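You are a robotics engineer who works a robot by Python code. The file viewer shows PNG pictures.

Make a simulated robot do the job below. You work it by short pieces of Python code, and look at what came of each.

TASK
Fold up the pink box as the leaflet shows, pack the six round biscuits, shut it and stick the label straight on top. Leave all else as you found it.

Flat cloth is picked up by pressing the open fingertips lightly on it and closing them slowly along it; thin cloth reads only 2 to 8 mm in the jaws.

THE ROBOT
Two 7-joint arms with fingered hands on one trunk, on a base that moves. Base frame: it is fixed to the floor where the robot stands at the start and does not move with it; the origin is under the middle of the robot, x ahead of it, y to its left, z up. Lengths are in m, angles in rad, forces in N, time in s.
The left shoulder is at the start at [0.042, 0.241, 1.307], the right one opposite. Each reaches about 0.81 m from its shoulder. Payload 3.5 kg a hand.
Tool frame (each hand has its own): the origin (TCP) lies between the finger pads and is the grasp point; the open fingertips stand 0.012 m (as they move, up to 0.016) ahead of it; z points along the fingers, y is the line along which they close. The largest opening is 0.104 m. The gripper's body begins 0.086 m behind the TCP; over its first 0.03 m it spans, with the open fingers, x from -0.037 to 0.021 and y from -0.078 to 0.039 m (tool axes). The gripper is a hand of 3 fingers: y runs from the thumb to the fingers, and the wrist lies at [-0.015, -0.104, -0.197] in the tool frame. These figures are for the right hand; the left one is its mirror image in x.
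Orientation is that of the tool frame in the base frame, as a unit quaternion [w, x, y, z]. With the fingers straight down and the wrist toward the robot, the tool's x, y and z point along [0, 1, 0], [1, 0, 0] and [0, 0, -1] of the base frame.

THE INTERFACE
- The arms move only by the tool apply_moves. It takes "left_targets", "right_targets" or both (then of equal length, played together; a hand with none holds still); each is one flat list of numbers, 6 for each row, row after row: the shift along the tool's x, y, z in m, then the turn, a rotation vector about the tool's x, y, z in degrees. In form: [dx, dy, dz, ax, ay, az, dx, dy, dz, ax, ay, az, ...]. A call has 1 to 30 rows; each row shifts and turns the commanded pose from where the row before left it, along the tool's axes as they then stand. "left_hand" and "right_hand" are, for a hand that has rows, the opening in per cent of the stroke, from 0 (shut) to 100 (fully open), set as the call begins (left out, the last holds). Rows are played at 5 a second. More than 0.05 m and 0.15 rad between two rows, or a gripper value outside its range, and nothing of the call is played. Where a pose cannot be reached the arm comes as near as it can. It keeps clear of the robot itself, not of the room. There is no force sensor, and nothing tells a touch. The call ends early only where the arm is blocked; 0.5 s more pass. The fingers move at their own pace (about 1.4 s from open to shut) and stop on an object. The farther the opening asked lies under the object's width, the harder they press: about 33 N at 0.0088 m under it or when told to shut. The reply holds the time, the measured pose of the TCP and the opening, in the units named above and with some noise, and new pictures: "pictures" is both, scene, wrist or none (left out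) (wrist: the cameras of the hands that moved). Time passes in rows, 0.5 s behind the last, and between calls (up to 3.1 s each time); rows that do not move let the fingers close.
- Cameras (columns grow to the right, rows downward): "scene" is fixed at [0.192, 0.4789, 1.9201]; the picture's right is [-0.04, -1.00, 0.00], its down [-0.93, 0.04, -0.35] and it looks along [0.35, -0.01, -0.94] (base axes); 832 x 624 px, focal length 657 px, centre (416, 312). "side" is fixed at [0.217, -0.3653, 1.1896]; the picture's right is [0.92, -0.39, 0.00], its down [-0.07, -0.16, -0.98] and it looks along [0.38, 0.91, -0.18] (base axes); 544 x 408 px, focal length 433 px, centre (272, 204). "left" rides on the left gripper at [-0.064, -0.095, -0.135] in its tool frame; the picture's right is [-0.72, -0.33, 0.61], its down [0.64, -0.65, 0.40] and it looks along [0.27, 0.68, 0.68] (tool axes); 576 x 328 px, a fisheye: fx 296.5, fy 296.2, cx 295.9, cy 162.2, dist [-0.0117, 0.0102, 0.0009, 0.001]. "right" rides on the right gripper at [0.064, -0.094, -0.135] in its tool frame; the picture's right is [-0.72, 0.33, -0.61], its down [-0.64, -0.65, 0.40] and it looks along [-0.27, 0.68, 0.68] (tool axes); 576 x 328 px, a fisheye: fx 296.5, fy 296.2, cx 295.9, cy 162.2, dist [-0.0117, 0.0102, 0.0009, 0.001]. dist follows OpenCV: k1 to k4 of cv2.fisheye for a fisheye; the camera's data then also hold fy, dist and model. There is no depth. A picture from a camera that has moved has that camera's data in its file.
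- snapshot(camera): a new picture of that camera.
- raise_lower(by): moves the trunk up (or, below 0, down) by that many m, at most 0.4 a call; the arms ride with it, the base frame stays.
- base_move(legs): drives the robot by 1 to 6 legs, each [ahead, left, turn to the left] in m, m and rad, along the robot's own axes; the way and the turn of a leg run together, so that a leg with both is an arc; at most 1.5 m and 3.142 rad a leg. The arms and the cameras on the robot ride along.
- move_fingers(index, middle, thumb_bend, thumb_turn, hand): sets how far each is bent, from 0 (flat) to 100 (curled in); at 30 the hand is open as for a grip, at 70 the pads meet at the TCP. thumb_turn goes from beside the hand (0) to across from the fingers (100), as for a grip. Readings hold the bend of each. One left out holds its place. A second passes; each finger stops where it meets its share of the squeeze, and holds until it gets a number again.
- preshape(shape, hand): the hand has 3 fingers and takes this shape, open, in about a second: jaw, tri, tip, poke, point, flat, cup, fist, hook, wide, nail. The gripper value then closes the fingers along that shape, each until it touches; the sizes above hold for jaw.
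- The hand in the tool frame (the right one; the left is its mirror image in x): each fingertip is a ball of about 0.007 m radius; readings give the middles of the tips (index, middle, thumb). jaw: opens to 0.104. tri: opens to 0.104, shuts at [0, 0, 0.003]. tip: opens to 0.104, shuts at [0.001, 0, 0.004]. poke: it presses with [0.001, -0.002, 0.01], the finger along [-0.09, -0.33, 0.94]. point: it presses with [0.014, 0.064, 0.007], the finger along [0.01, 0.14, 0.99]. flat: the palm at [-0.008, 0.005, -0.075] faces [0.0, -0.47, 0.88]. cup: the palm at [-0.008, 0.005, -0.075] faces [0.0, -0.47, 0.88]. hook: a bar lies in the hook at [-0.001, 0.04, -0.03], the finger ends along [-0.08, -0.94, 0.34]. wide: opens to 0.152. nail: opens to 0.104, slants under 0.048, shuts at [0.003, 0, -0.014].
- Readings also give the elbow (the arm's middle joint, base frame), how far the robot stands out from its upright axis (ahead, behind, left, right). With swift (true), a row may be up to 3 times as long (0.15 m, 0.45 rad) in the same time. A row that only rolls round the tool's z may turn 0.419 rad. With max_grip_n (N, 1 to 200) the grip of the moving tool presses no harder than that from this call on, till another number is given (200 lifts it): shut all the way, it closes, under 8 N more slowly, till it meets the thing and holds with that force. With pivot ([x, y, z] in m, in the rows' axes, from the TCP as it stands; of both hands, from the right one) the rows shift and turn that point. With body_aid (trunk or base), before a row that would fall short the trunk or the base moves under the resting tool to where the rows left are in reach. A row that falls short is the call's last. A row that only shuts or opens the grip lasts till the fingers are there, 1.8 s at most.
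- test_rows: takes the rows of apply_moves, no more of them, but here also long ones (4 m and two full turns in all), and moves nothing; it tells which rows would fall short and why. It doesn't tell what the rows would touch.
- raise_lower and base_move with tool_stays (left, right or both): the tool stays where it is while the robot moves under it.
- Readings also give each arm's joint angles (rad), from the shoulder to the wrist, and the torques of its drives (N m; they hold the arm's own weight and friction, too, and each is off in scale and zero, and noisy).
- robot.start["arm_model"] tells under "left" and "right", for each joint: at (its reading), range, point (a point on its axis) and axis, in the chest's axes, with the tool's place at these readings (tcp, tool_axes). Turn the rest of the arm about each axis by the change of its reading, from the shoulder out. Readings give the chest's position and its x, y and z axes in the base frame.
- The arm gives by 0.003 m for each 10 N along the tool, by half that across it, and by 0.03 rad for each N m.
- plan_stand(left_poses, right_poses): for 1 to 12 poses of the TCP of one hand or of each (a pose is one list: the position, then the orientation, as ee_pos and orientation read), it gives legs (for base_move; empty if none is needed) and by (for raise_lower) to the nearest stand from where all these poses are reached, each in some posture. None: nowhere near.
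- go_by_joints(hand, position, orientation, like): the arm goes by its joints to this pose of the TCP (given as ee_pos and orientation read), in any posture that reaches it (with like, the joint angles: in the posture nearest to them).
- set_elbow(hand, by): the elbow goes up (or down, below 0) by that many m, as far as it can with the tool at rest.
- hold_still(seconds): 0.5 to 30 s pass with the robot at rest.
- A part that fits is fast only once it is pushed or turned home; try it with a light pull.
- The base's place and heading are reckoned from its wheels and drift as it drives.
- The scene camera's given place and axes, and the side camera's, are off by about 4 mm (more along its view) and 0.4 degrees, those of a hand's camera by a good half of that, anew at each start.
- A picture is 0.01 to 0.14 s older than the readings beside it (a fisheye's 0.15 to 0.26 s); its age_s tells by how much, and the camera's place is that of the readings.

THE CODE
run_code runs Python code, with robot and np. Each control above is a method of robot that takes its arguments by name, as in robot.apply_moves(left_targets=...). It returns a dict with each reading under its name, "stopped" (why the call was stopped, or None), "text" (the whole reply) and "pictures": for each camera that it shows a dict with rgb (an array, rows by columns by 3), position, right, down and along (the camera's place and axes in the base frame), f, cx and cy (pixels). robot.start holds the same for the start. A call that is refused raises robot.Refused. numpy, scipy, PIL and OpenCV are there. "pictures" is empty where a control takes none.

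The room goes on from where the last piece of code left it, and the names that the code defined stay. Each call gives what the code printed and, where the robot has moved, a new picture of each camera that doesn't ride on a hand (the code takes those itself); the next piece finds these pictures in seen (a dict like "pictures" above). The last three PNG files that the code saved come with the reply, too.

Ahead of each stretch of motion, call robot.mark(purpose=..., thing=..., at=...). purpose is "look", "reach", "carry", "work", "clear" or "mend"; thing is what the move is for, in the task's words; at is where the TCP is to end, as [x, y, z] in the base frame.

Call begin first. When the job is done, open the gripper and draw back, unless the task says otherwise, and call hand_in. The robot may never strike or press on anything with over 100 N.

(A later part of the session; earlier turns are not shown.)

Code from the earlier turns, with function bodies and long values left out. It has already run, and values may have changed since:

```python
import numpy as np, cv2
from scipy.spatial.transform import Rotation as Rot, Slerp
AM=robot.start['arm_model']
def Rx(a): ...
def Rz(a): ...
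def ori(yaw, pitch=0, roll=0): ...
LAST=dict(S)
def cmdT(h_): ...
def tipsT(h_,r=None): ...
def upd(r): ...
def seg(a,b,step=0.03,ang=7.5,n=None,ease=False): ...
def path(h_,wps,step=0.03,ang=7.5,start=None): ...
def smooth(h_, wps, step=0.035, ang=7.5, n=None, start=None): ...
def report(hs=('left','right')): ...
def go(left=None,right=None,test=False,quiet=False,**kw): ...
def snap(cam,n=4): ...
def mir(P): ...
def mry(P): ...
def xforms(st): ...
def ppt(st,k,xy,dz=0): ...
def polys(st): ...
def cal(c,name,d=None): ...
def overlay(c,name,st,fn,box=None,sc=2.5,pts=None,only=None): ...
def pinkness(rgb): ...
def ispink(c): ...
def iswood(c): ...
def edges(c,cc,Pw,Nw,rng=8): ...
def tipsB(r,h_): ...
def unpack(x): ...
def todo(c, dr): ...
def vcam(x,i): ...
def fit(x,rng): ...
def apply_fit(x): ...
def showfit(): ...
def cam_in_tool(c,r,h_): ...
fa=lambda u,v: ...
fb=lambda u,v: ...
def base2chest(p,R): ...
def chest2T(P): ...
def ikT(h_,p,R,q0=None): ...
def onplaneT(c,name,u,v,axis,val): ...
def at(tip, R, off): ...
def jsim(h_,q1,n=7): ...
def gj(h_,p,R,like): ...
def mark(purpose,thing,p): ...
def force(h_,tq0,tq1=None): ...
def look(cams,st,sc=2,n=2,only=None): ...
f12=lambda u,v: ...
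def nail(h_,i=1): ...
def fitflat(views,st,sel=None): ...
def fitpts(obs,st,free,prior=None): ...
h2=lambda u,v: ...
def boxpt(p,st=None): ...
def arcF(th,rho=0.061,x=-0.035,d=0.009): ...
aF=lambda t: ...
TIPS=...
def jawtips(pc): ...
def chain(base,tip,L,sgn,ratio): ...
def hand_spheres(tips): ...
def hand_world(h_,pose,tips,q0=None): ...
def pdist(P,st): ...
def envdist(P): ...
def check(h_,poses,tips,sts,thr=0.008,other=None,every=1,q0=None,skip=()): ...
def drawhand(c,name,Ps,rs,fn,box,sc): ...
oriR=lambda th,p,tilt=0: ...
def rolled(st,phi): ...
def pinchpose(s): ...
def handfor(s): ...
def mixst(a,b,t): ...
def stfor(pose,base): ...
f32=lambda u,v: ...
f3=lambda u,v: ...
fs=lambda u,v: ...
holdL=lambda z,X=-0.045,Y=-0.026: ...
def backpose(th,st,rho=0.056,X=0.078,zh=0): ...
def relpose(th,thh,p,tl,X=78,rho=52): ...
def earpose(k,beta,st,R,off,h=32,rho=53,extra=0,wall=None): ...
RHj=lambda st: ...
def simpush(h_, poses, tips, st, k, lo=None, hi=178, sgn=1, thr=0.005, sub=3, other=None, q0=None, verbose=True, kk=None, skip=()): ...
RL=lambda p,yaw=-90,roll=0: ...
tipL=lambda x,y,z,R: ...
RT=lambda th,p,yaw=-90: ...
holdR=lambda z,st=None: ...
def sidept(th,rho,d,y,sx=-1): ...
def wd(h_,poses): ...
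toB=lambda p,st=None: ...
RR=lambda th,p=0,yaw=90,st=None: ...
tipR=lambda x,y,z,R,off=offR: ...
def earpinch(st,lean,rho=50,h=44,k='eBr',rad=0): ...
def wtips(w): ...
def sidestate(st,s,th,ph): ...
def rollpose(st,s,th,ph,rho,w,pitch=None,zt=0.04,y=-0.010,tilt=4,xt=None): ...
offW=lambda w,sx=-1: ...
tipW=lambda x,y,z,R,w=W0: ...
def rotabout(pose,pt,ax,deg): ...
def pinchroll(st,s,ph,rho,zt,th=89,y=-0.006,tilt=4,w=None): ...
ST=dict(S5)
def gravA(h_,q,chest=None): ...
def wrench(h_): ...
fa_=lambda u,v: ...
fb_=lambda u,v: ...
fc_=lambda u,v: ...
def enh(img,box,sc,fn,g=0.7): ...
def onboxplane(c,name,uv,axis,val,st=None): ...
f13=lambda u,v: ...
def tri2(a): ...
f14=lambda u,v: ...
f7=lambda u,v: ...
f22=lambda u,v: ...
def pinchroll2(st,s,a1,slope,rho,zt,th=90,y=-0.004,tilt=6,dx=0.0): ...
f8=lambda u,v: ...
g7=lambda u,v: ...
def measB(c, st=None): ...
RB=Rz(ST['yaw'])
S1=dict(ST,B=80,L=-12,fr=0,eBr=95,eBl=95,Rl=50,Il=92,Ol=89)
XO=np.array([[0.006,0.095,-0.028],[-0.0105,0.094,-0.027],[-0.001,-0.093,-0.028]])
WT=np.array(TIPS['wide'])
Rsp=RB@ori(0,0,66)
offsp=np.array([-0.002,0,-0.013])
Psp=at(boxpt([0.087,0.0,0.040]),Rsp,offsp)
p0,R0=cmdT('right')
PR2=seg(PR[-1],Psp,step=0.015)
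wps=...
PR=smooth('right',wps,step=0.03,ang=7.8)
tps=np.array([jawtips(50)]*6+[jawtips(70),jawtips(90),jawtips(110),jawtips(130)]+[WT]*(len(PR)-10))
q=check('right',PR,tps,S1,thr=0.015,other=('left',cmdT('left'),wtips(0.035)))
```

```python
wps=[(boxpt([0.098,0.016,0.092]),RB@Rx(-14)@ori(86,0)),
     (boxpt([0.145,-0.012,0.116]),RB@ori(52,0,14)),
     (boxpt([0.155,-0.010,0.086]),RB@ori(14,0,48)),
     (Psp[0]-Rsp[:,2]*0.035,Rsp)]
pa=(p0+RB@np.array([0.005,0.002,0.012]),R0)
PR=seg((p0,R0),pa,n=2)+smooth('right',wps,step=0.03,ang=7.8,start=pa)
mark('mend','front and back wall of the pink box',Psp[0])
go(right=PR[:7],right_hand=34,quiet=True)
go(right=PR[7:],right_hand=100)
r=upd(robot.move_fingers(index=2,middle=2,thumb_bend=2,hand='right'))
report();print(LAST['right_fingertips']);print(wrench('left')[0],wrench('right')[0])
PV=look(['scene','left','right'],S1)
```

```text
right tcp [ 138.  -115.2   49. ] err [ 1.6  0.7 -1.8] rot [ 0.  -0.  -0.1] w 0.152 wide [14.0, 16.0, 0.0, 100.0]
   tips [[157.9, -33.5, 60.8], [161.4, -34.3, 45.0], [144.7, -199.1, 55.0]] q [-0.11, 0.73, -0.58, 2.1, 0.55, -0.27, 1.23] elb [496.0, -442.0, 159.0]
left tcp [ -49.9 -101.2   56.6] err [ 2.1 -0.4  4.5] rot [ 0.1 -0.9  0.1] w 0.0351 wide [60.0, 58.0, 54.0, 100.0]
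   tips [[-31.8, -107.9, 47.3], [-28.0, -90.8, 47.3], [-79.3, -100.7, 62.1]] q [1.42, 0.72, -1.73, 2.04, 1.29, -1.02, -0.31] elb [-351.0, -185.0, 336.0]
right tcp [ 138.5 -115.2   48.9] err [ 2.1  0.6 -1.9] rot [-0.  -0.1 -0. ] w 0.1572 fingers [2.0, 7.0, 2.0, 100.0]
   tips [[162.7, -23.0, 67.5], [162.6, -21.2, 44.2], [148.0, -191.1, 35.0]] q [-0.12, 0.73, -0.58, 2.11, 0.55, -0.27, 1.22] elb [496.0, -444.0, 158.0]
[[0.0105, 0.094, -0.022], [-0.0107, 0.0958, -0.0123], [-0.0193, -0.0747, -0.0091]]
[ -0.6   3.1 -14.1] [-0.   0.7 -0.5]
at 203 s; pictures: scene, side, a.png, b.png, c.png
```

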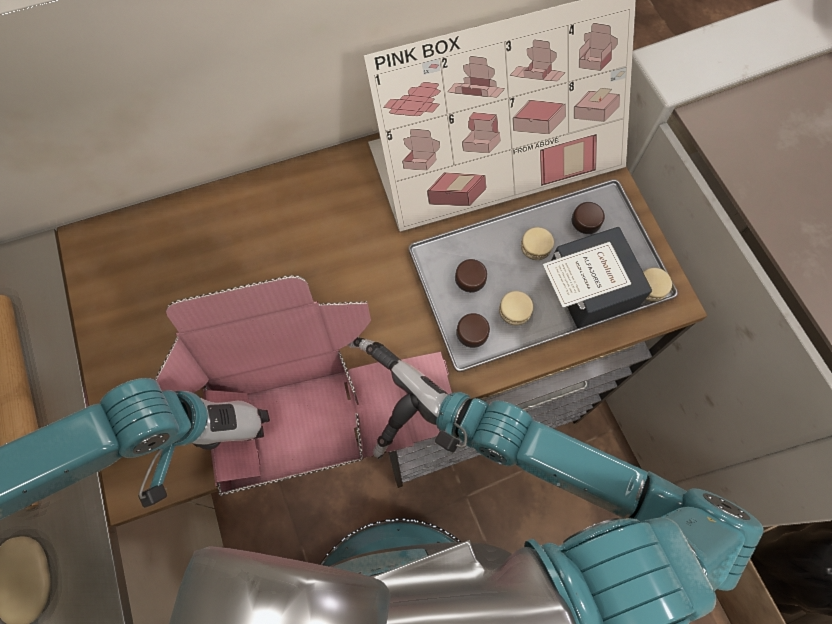

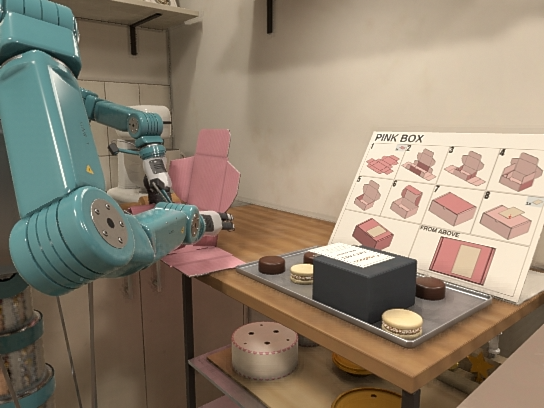

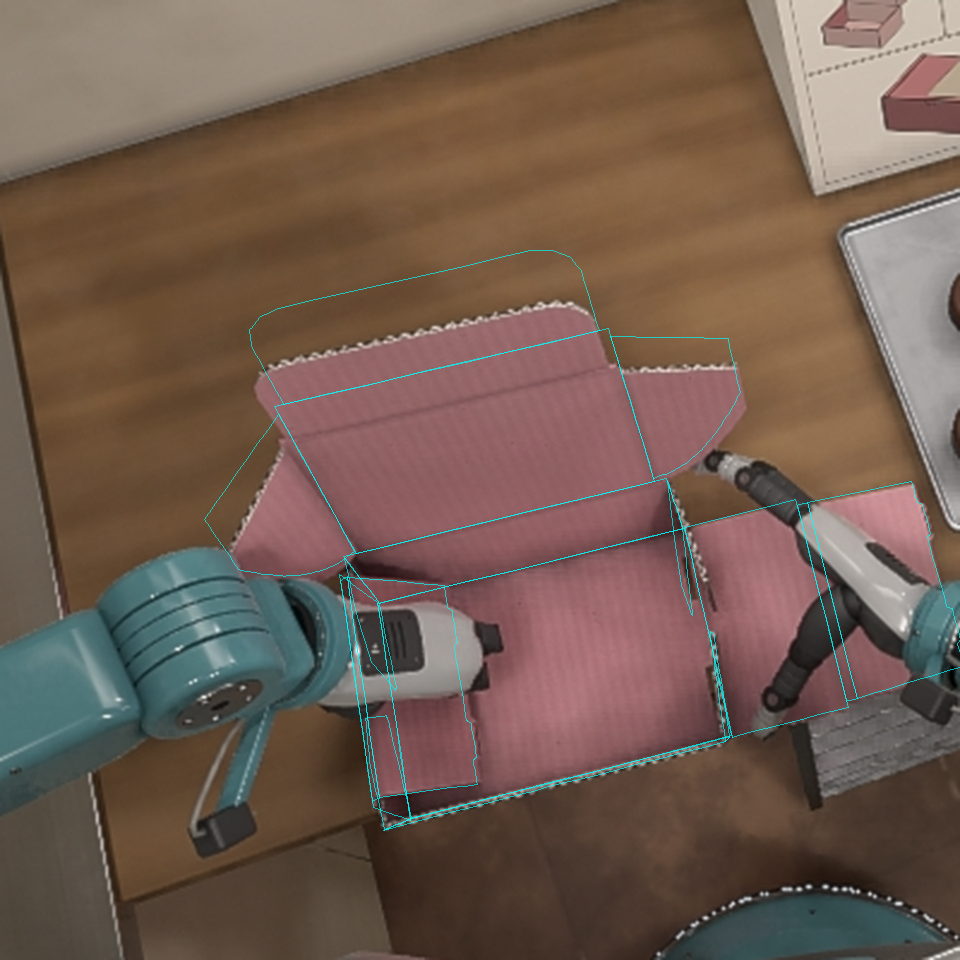

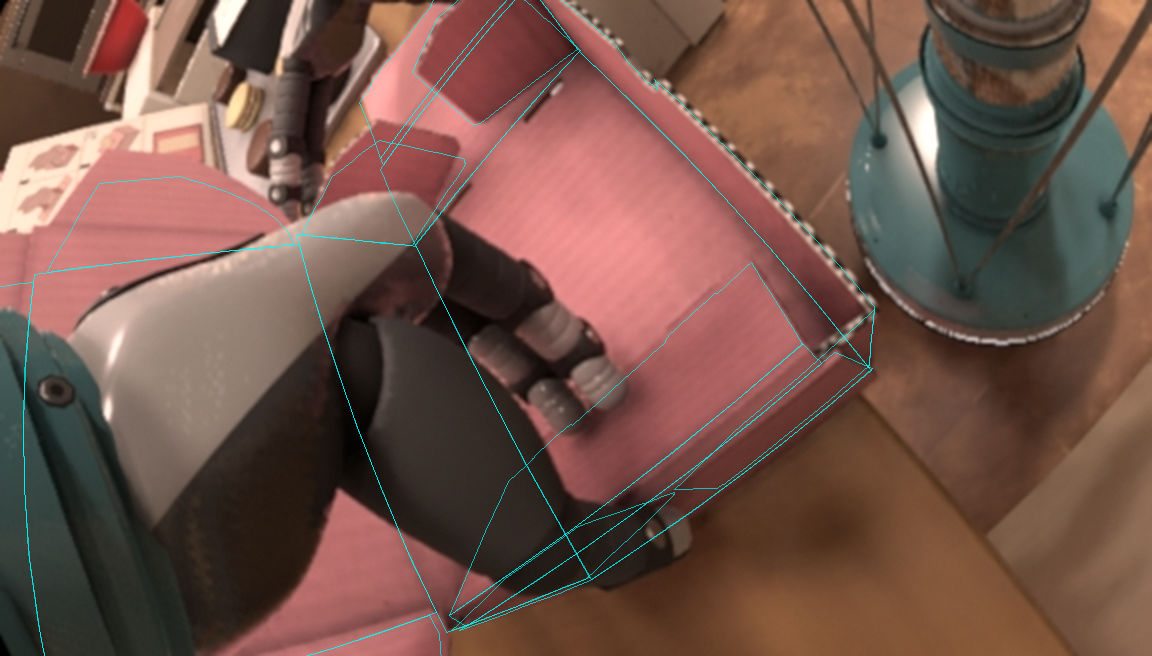

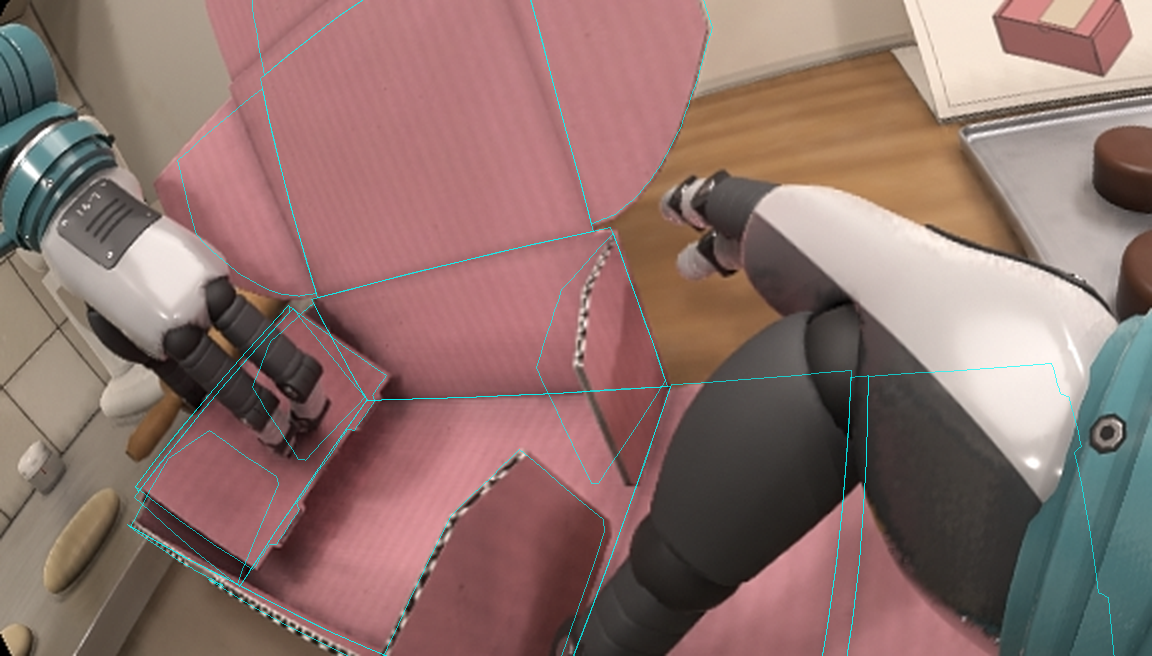

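```python
S1.update(L=0,eBr=82)
TP=np.array(LAST['right_fingertips']);offF=TP[:2].mean(0)
Ra=RB@ori(7,0,66);Rb_=RB@ori(4,0,66)
A=at(boxpt([0.093,0.0945,0.044]),Ra,offF);B_=at(boxpt([0.091,0.083,0.044]),Rb_,offF)
PR=path('right',[(A[0],A[1],0.012),(B_[0],B_[1],0.004)])
for p,R in PR: print([(toB(p+R@t)*1000).round().tolist() for t in TP])
mark('mend','front and back wall of the pink box',B_[0])
go(right=PR,max_grip_n=12)
print(wrench('left')[0],wrench('right')[0])
r=upd(robot.move_fingers(thumb_bend=26,hand='right'))
report();print(LAST['right_fingertips']);print([(toB(t)*1000).round().tolist() for t in tipsT('right')]);print(wrench('left')[0],wrench('right')[0])
PV=look(['scene','left','right'],dict(S1,B=89))
```

```text
[[108.0, 94.0, 62.0], [107.0, 96.0, 39.0], [118.0, -74.0, 30.0]]
[[93.0, 94.0, 56.0], [93.0, 95.0, 32.0], [114.0, -74.0, 23.0]]
[[93.0, 91.0, 56.0], [92.0, 93.0, 32.0], [111.0, -77.0, 23.0]]
[[92.0, 88.0, 56.0], [92.0, 90.0, 32.0], [109.0, -80.0, 23.0]]
[[92.0, 85.0, 56.0], [91.0, 87.0, 32.0], [106.0, -83.0, 23.0]]
[[91.0, 82.0, 56.0], [91.0, 84.0, 32.0], [103.0, -86.0, 23.0]]
right tcp [ 114.4 -123.3   36.9] err [ 3.3  3.1 -0.2] rot [ 0.3  0.2 -0.4] w 0.1588 fingers [0.0, 2.0, 2.0, 100.0]
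   tips [[134.6, -27.6, 57.0], [137.0, -21.3, 34.5], [128.5, -198.3, 22.5]] q [-0.05, 0.71, -0.69, 2.05, 0.57, -0.24, 1.18] elb [489.0, -430.0, 155.0]
[  0.6   3.  -13.7] [-4.1 -3.3 -1.3]
left tcp [-49.8 -99.6  56.4] err [2.3 1.2 4.3] rot [ 0.2 -0.4  0.3] w 0.0362 wide [60.0, 59.0, 54.0, 100.0]
   tips [[-31.7, -106.2, 46.9], [-29.0, -89.7, 47.9], [-79.1, -99.2, 62.2]] q [1.42, 0.72, -1.74, 2.04, 1.28, -1.02, -0.31] elb [-351.0, -185.0, 336.0]
right tcp [ 113.9 -128.9   35.1] err [ 2.8 -2.5 -2. ] rot [-0.3 -0.  -0. ] w 0.1512 fingers [0.0, 2.0, 17.0, 100.0]
   tips [[134.1, -32.4, 54.2], [135.7, -26.9, 31.6], [124.0, -193.9, 19.0]] q [-0.05, 0.73, -0.69, 2.06, 0.58, -0.24, 1.18] elb [492.0, -429.0, 155.0]
[[0.0105, 0.0968, -0.0247], [-0.0108, 0.1025, -0.0169], [-0.0197, -0.0647, -0.0037]]
[[96.0, 83.0, 54.0], [98.0, 89.0, 32.0], [101.0, -79.0, 19.0]]
[  2.3   0.6 -11.3] [-6.2  1.6 -0.7]
at 206 s; pictures: scene, side, a.png, b.png, c.png
```

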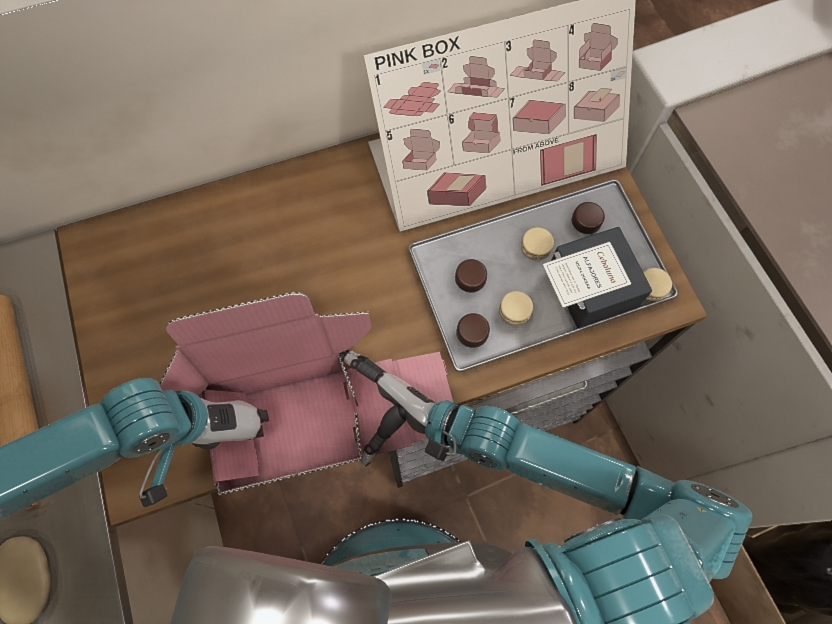

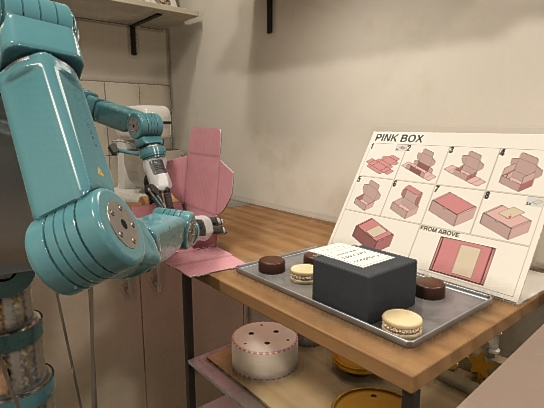

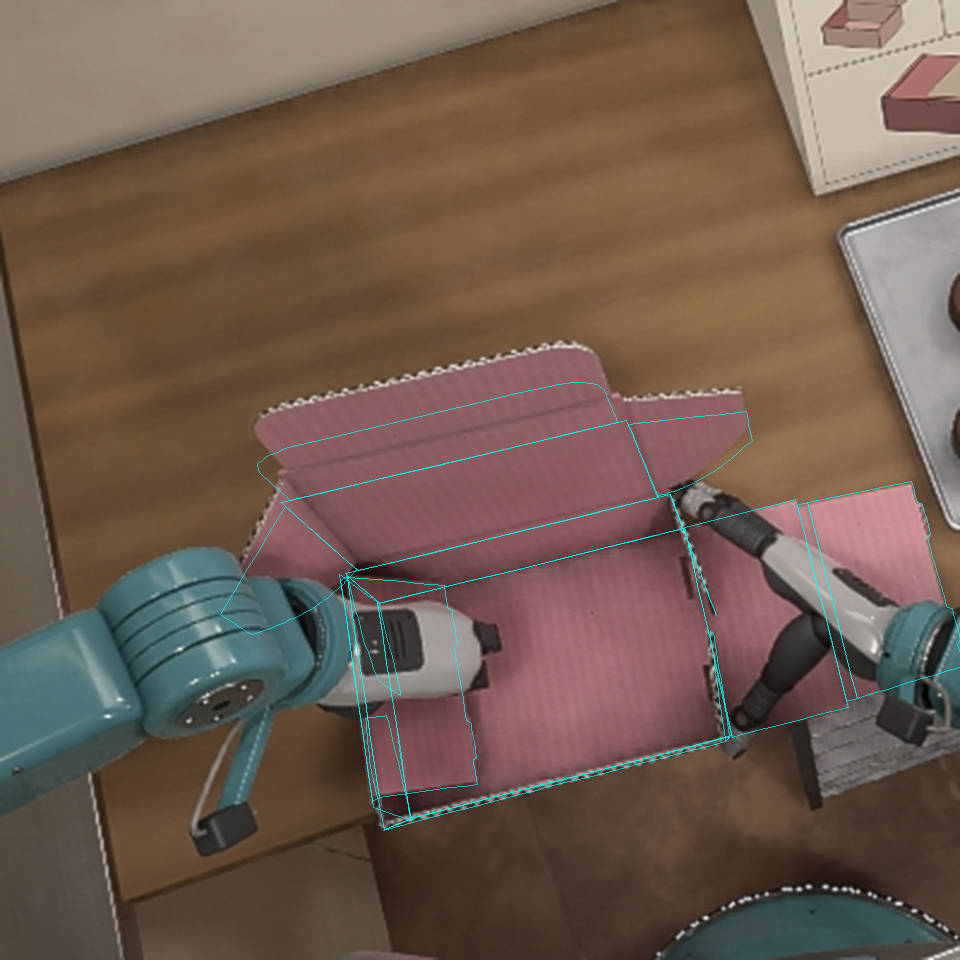

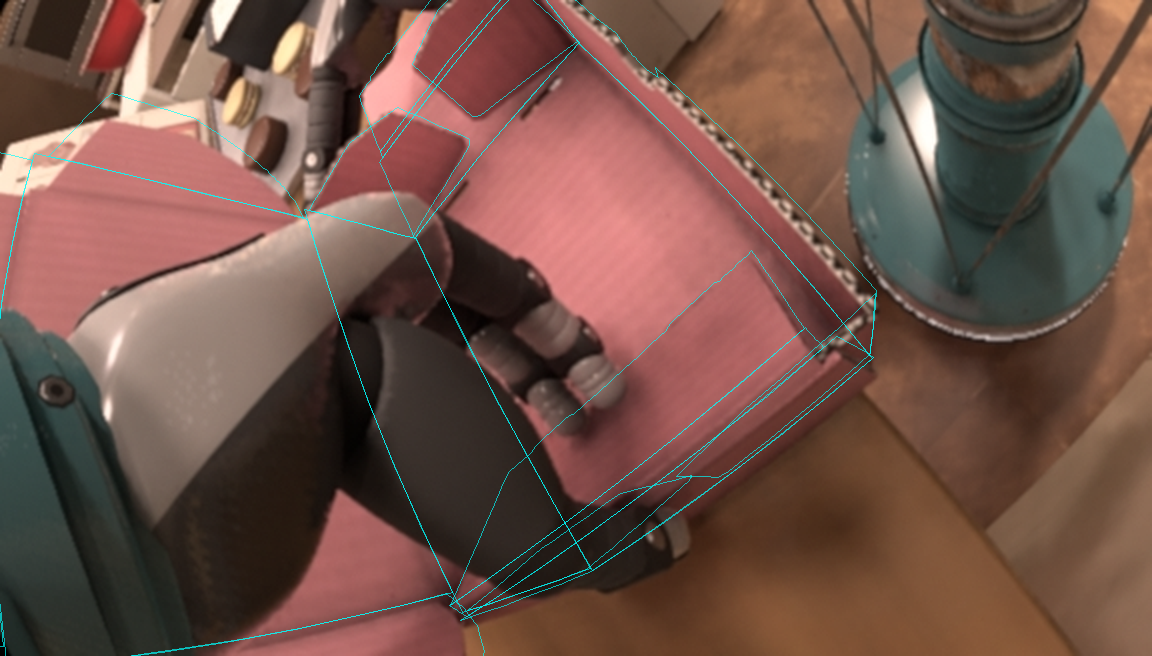

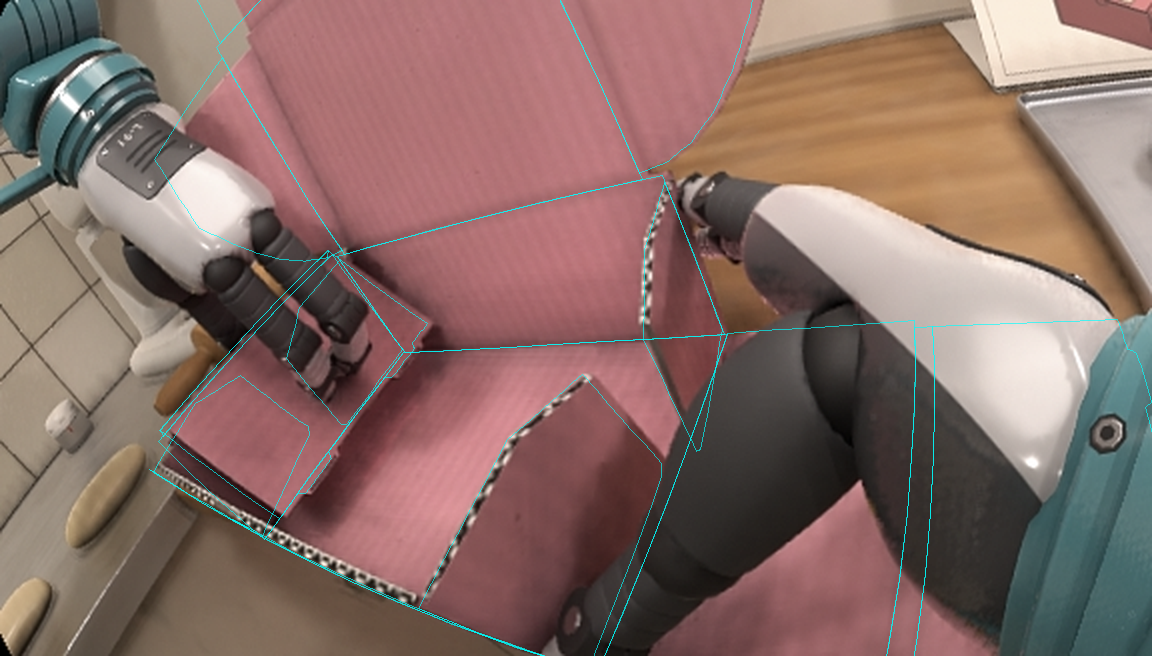

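```python
pL,RL_=cmdT('left')
tgt=(pL+np.array([0.001,0,0.009]),RL_)
mark('mend','left inner wall of the pink box',tgt[0])
go(left=seg((pL,RL_),tgt,n=3))
report(('right',));print(LAST['right_fingertips']);print([(toB(t)*1000).round().tolist() for t in tipsT('right')]);print(wrench('left')[0],wrench('right')[0])
PV=look(['scene','left','right'],dict(S1,B=89,F=85))
```

```text
left tcp [-52.8 -99.   61. ] err [-1.7  1.8 -0.1] rot [ 0.2 -0.2  0.4] w 0.0343 wide [60.0, 61.0, 55.0, 100.0]
   tips [[-34.7, -105.6, 51.4], [-33.2, -89.4, 54.6], [-80.6, -98.3, 66.0]] q [1.43, 0.72, -1.73, 2.05, 1.3, -1.03, -0.31] elb [-353.0, -187.0, 341.0]
right tcp [ 113.5 -126.6   35.6] err [ 2.4 -0.2 -1.5] rot [-0.2 -0.1 -0.1] w 0.1504 fingers [0.0, 2.0, 19.0, 100.0]
   tips [[133.7, -30.2, 56.9], [135.4, -24.6, 32.2], [124.2, -190.6, 19.0]] q [-0.05, 0.72, -0.69, 2.06, 0.58, -0.24, 1.18] elb [492.0, -429.0, 155.0]
[[0.0124, 0.0967, -0.0255], [-0.0108, 0.1025, -0.0169], [-0.0203, -0.0637, -0.0041]]
[[96.0, 85.0, 57.0], [97.0, 91.0, 32.0], [101.0, -76.0, 19.0]]
[ 4.6 -0.8 -2.1] [-7.2  1.8 -1.4]
at 207 s; pictures: scene, side, a.png, b.png, c.png
```

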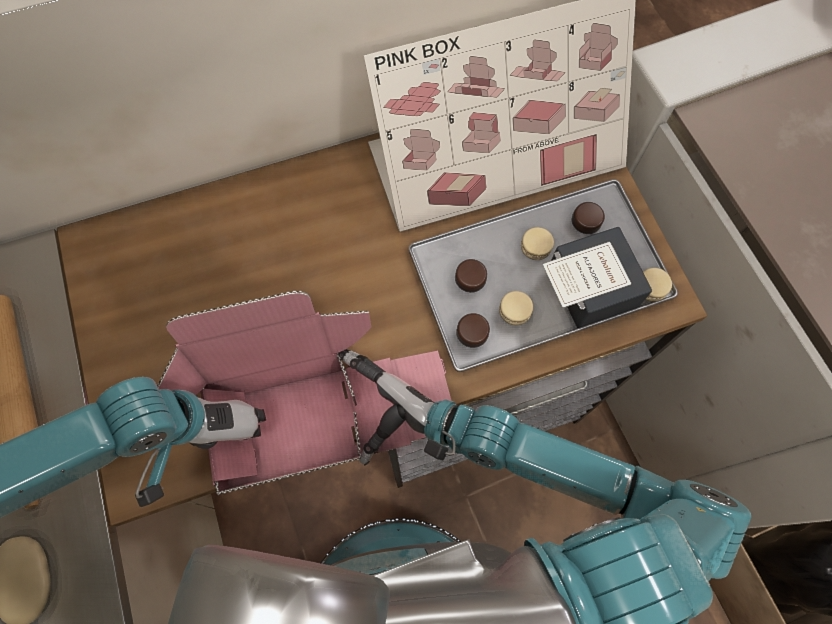

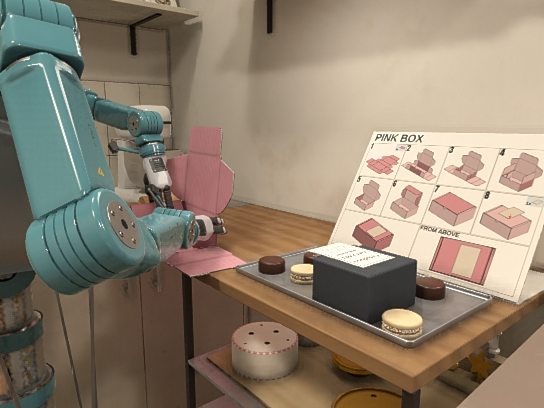

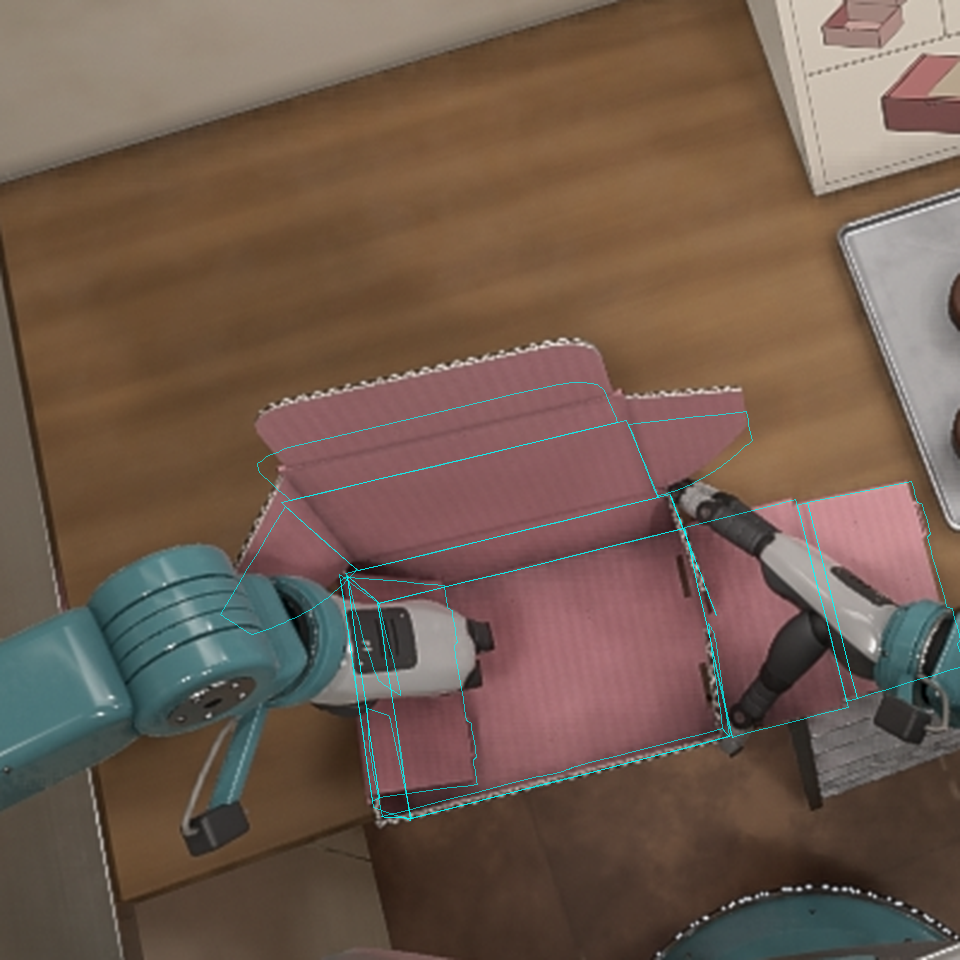

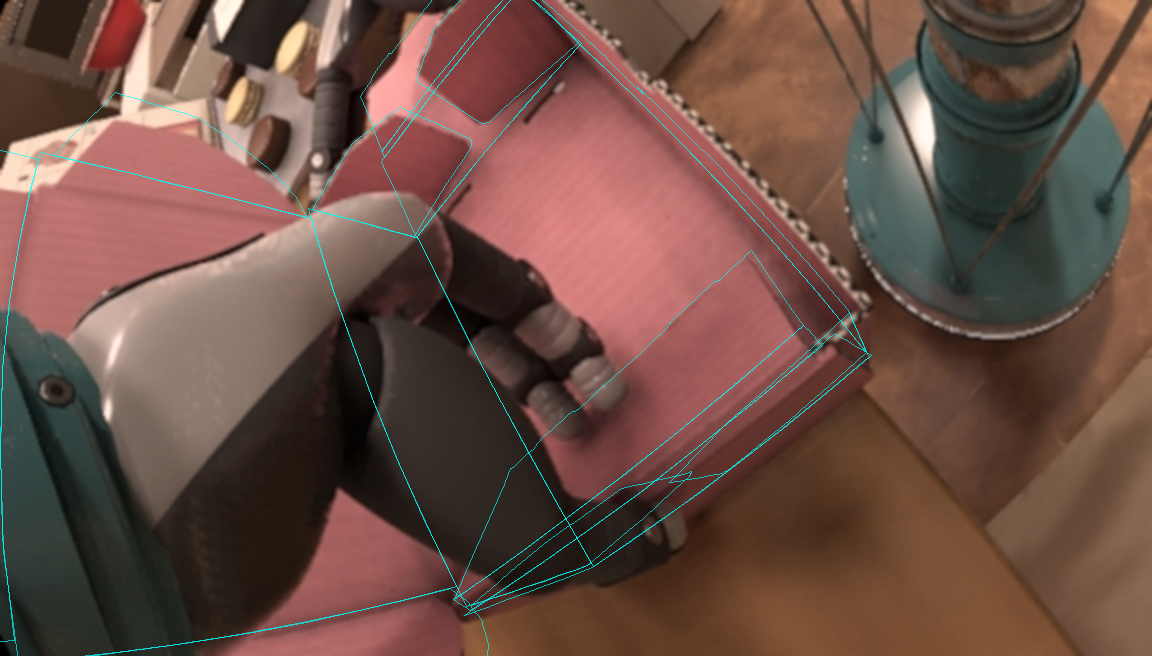

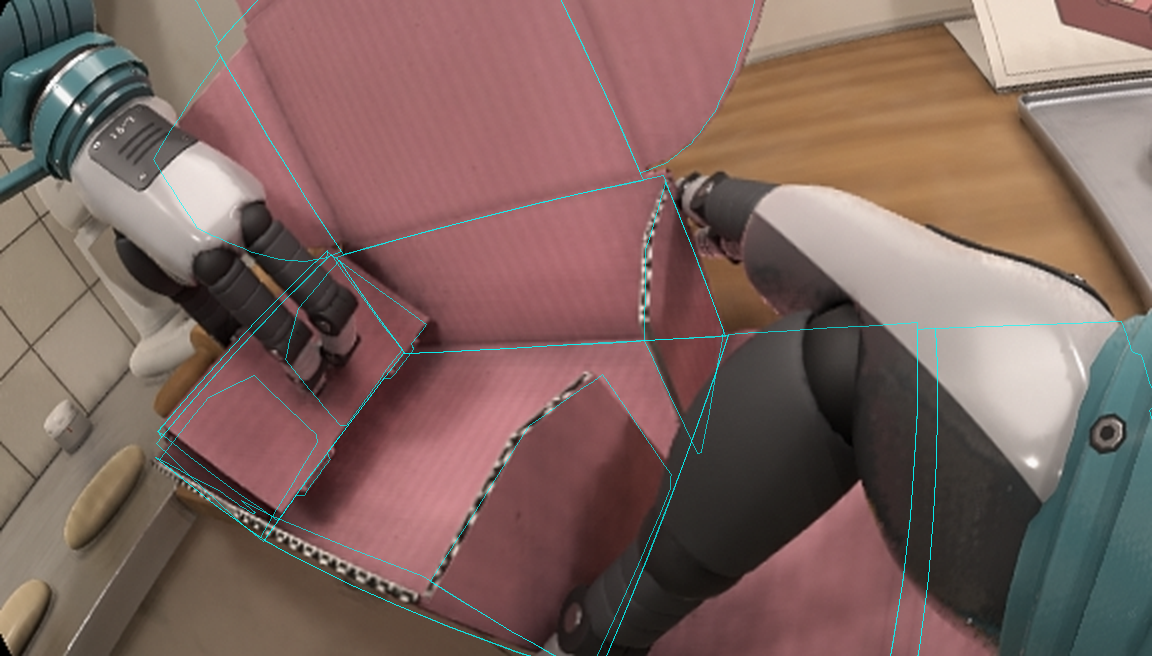

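```python
mark('mend','front wall of the pink box',cmdT('right')[0]+np.array([0,0,0.016]))
go(left=seg(cmdT('left'),(pL,RL_),n=2),quiet=True)
r=upd(robot.move_fingers(thumb_bend=0,hand='right'))
TP=np.array(LAST['right_fingertips']);print(TP.tolist(),[(toB(t)*1000).round().tolist() for t in tipsT('right')]);print(wrench('left')[0],wrench('right')[0])
pc=cmdT('right');piv=pc[0]+pc[1]@TP[0]
N=rotabout(pc,piv,RB[:,0],-12.0)
N=(N[0]+RB@np.array([0.001,0.002,-0.002]),N[1])
print([(toB(N[0]+N[1]@t)*1000).round().tolist() for t in TP])
```

```text
[[0.0116, 0.0963, -0.0241], [-0.0108, 0.1025, -0.0169], [-0.021, -0.074, -0.0097]] [[95.0, 87.0, 56.0], [97.0, 93.0, 33.0], [105.0, -83.0, 21.0]]
[  4.5   0.  -11.9] [-6.  -1.4 -0.8]
[[93.0, 87.0, 56.0], [96.0, 88.0, 31.0], [105.0, -87.0, 56.0]]
at 209 s; pictures: scene, side
```

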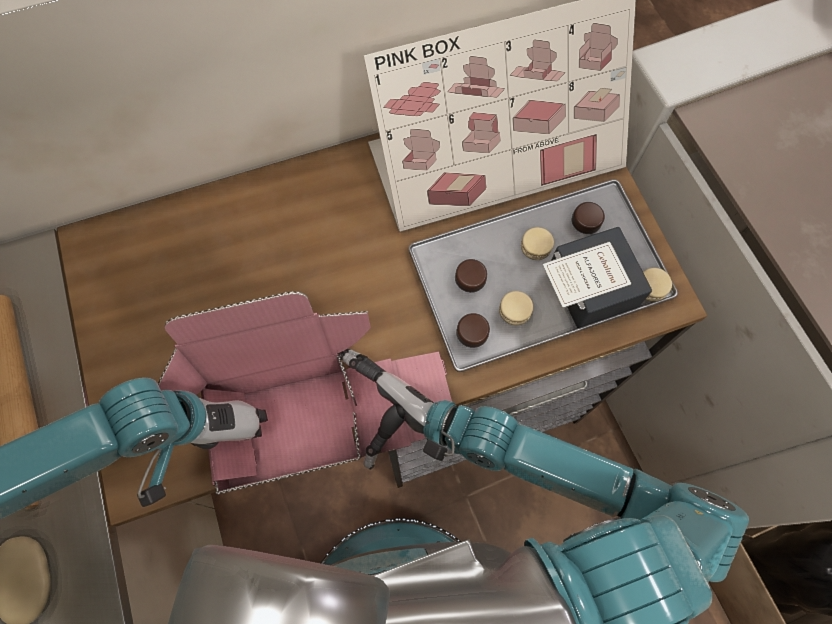

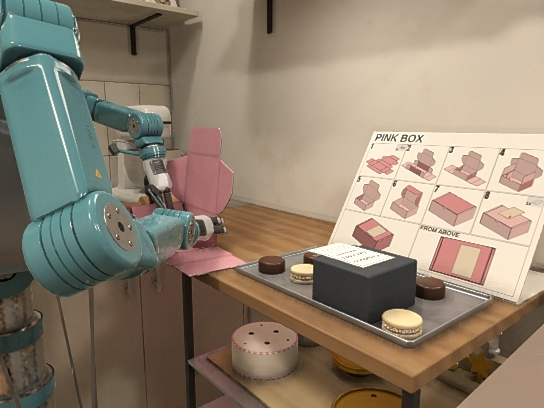

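```python
N=(N[0]+RB@np.array([0.001,0.0,0.0]),N[1])
go(right=seg(pc,N,n=4))
print([(toB(t)*1000).round().tolist() for t in tipsT('right')]);print(wrench('left')[0],wrench('right')[0])
r=upd(robot.move_fingers(thumb_bend=24,hand='right'))
print(LAST['right_bend'],[(toB(t)*1000).round().tolist() for t in tipsT('right')]);print(wrench('left')[0],wrench('right')[0])
tgt=(pL+np.array([0.001,0,0.010]),RL_)
go(left=seg((pL,RL_),tgt,n=3))
print(LAST['right_bend'],[(toB(t)*1000).round().tolist() for t in tipsT('right')]);print(wrench('left')[0],wrench('right')[0])
PV=look(['scene','left','right'],dict(S1,B=88,F=88))
```

```text
right tcp [ 113.8 -125.5   54.1] err [ 0.7  1.2 -1.7] rot [-0.3  0.  -0.6] w 0.1599 fingers [0.0, 2.0, 8.0, 100.0]
   tips [[133.4, -28.1, 56.1], [136.4, -26.6, 29.2], [129.0, -202.7, 54.6]] q [-0.0, 0.74, -0.65, 2.15, 0.69, -0.48, 1.31] elb [495.0, -417.0, 159.0]
[[95.0, 87.0, 56.0], [98.0, 89.0, 29.0], [107.0, -87.0, 55.0]]
[  5.2  -0.4 -11.8] [-3.2 -1.2  0.8]
[0.0, 2.0, 24.0, 100.0] [[95.0, 87.0, 57.0], [98.0, 87.0, 29.0], [103.0, -76.0, 46.0]]
[  5.5  -0.7 -11.4] [-6.1  2.3  0.6]
left tcp [-52.8 -98.4  59.9] err [-1.7  2.4 -2.2] rot [ 0.1 -0.1  0.2] w 0.0348 wide [61.0, 61.0, 55.0, 100.0]
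   tips [[-35.8, -104.5, 51.4], [-32.6, -88.8, 52.8], [-80.2, -97.5, 65.6]] q [1.43, 0.72, -1.73, 2.05, 1.3, -1.04, -0.31] elb [-355.0, -185.0, 340.0]
[0.0, 2.0, 25.0, 100.0] [[96.0, 88.0, 56.0], [98.0, 88.0, 28.0], [104.0, -75.0, 45.0]]
[ 6.4 -1.2 -0.8] [-5.7  1.   0.5]
at 213 s; pictures: scene, side, a.png, b.png, c.png
```

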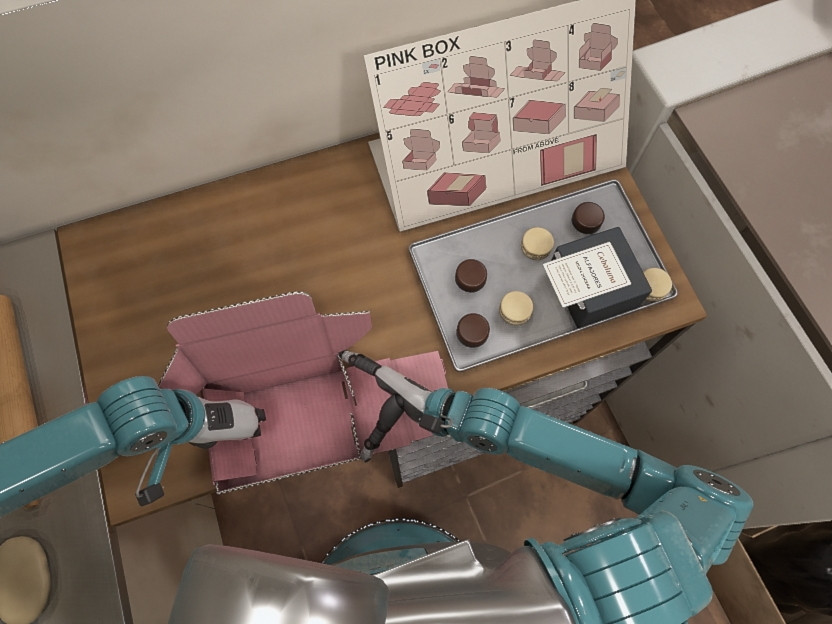

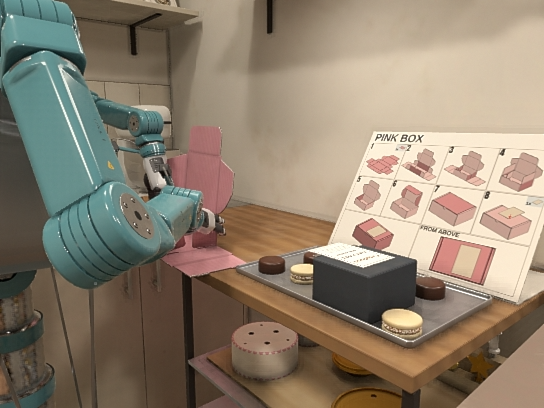

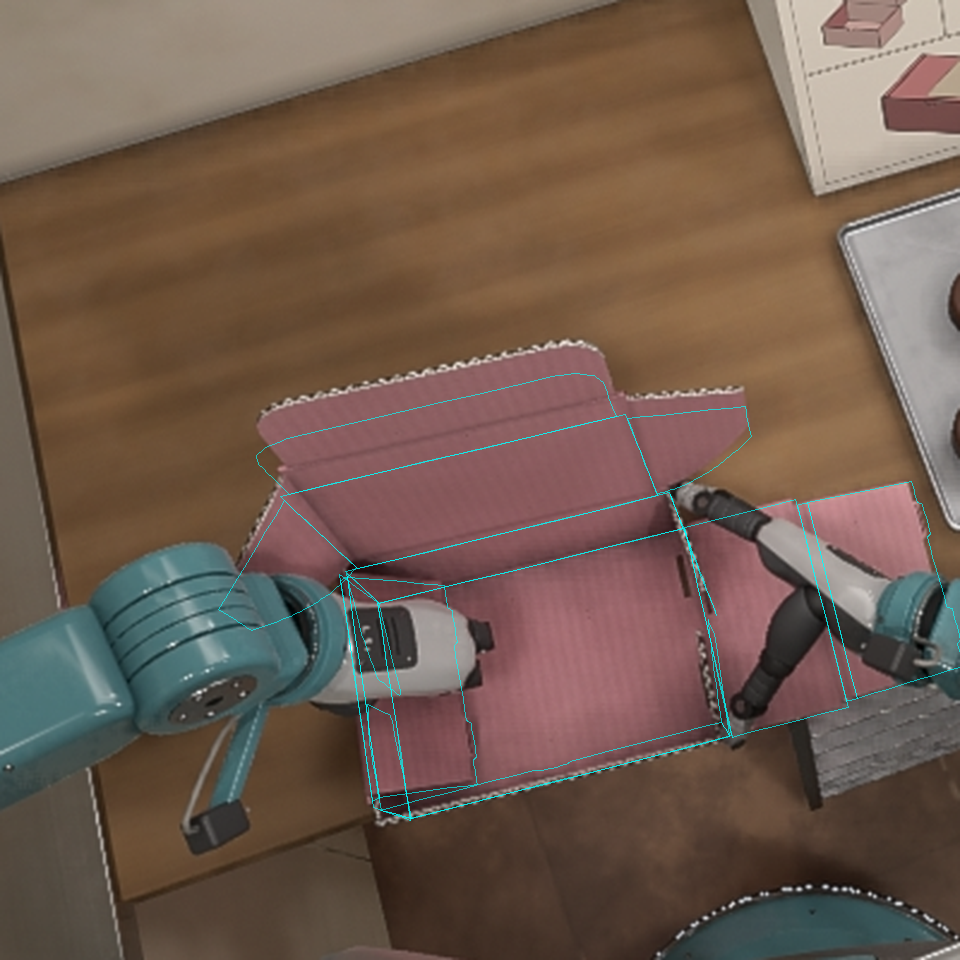

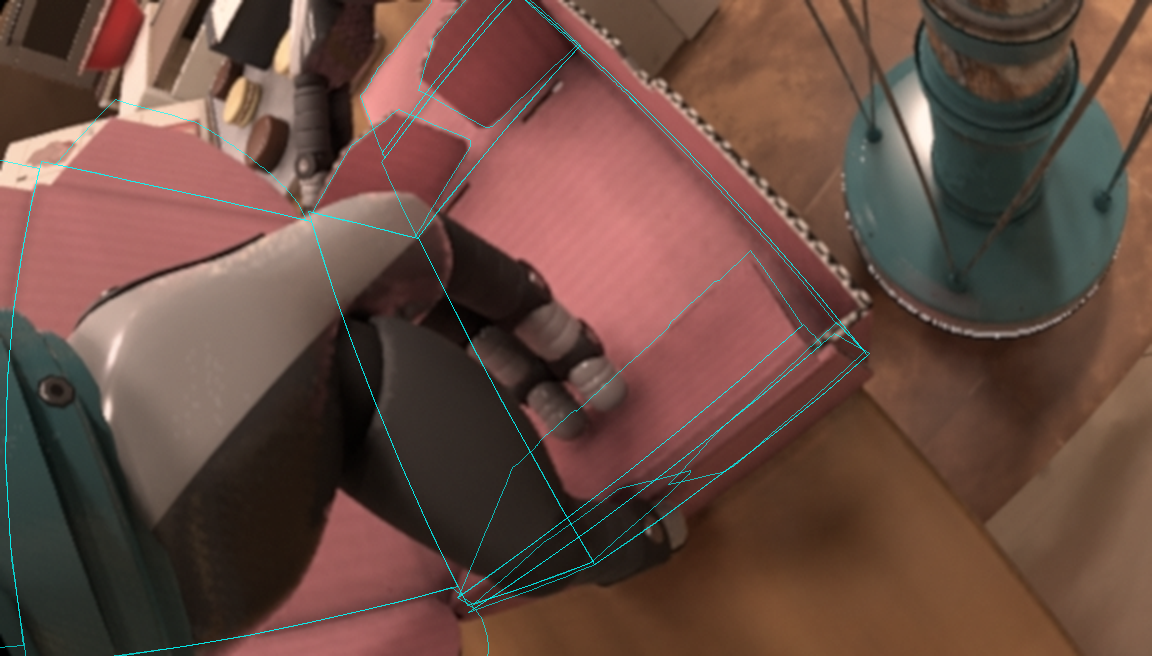

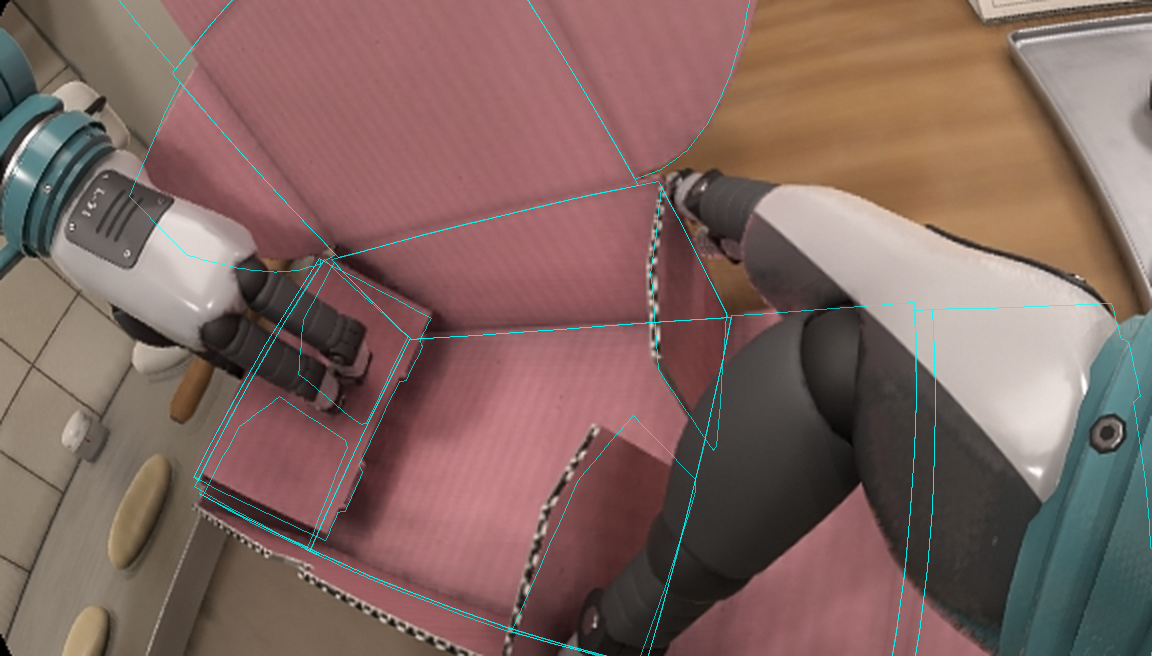

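```python
r=upd(robot.move_fingers(thumb_bend=0,hand='right'))
TP=np.array(LAST['right_fingertips']);print(TP.tolist(),[(toB(t)*1000).round().tolist() for t in tipsT('right')]);print(wrench('left')[0],wrench('right')[0])
pc=cmdT('right');piv=pc[0]+pc[1]@TP[0]
dX=toB(pc[0]+pc[1]@TP[2])[0]-0.097
N=rotabout(pc,piv,np.array([0,0,1.]),-np.degrees(dX/0.174))
N=(N[0]+RB@np.array([0.0,-0.001,0.0]),N[1])
print([(toB(N[0]+N[1]@t)*1000).round().tolist() for t in TP])
go(right=seg(pc,N,n=3))
print(LAST['right_bend'],[(toB(t)*1000).round().tolist() for t in tipsT('right')]);print(wrench('left')[0],wrench('right')[0])
PV=look(['scene','left','right'],dict(S1,B=88,F=80))
```

```text
[[0.0141, 0.098, -0.0262], [-0.0108, 0.1025, -0.0169], [-0.0267, -0.0745, -0.0119]] [[96.0, 89.0, 56.0], [98.0, 88.0, 29.0], [111.0, -88.0, 50.0]]
[ 2.8  0.9 -0.7] [-4.5 -0.4 -0.7]
[[95.0, 88.0, 58.0], [96.0, 87.0, 31.0], [97.0, -90.0, 52.0]]
right tcp [ 105.5 -124.9   53.3] err [ 0.4  0.9 -2.5] rot [-0.4 -0.1 -0.1] w 0.1625 fingers [0.0, 2.0, 0.0, 100.0]
   tips [[133.9, -26.5, 55.2], [135.0, -27.9, 28.3], [119.9, -203.7, 47.5]] q [-0.08, 0.64, -0.59, 2.17, 0.55, -0.54, 1.37] elb [475.0, -437.0, 139.0]
[0.0, 2.0, 0.0, 100.0] [[96.0, 89.0, 55.0], [97.0, 88.0, 28.0], [98.0, -89.0, 48.0]]
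[ 3.5  0.3 -0.4] [-4.8 -0.  -1.1]
at 215 s; pictures: scene, side, a.png, b.png, c.png
```

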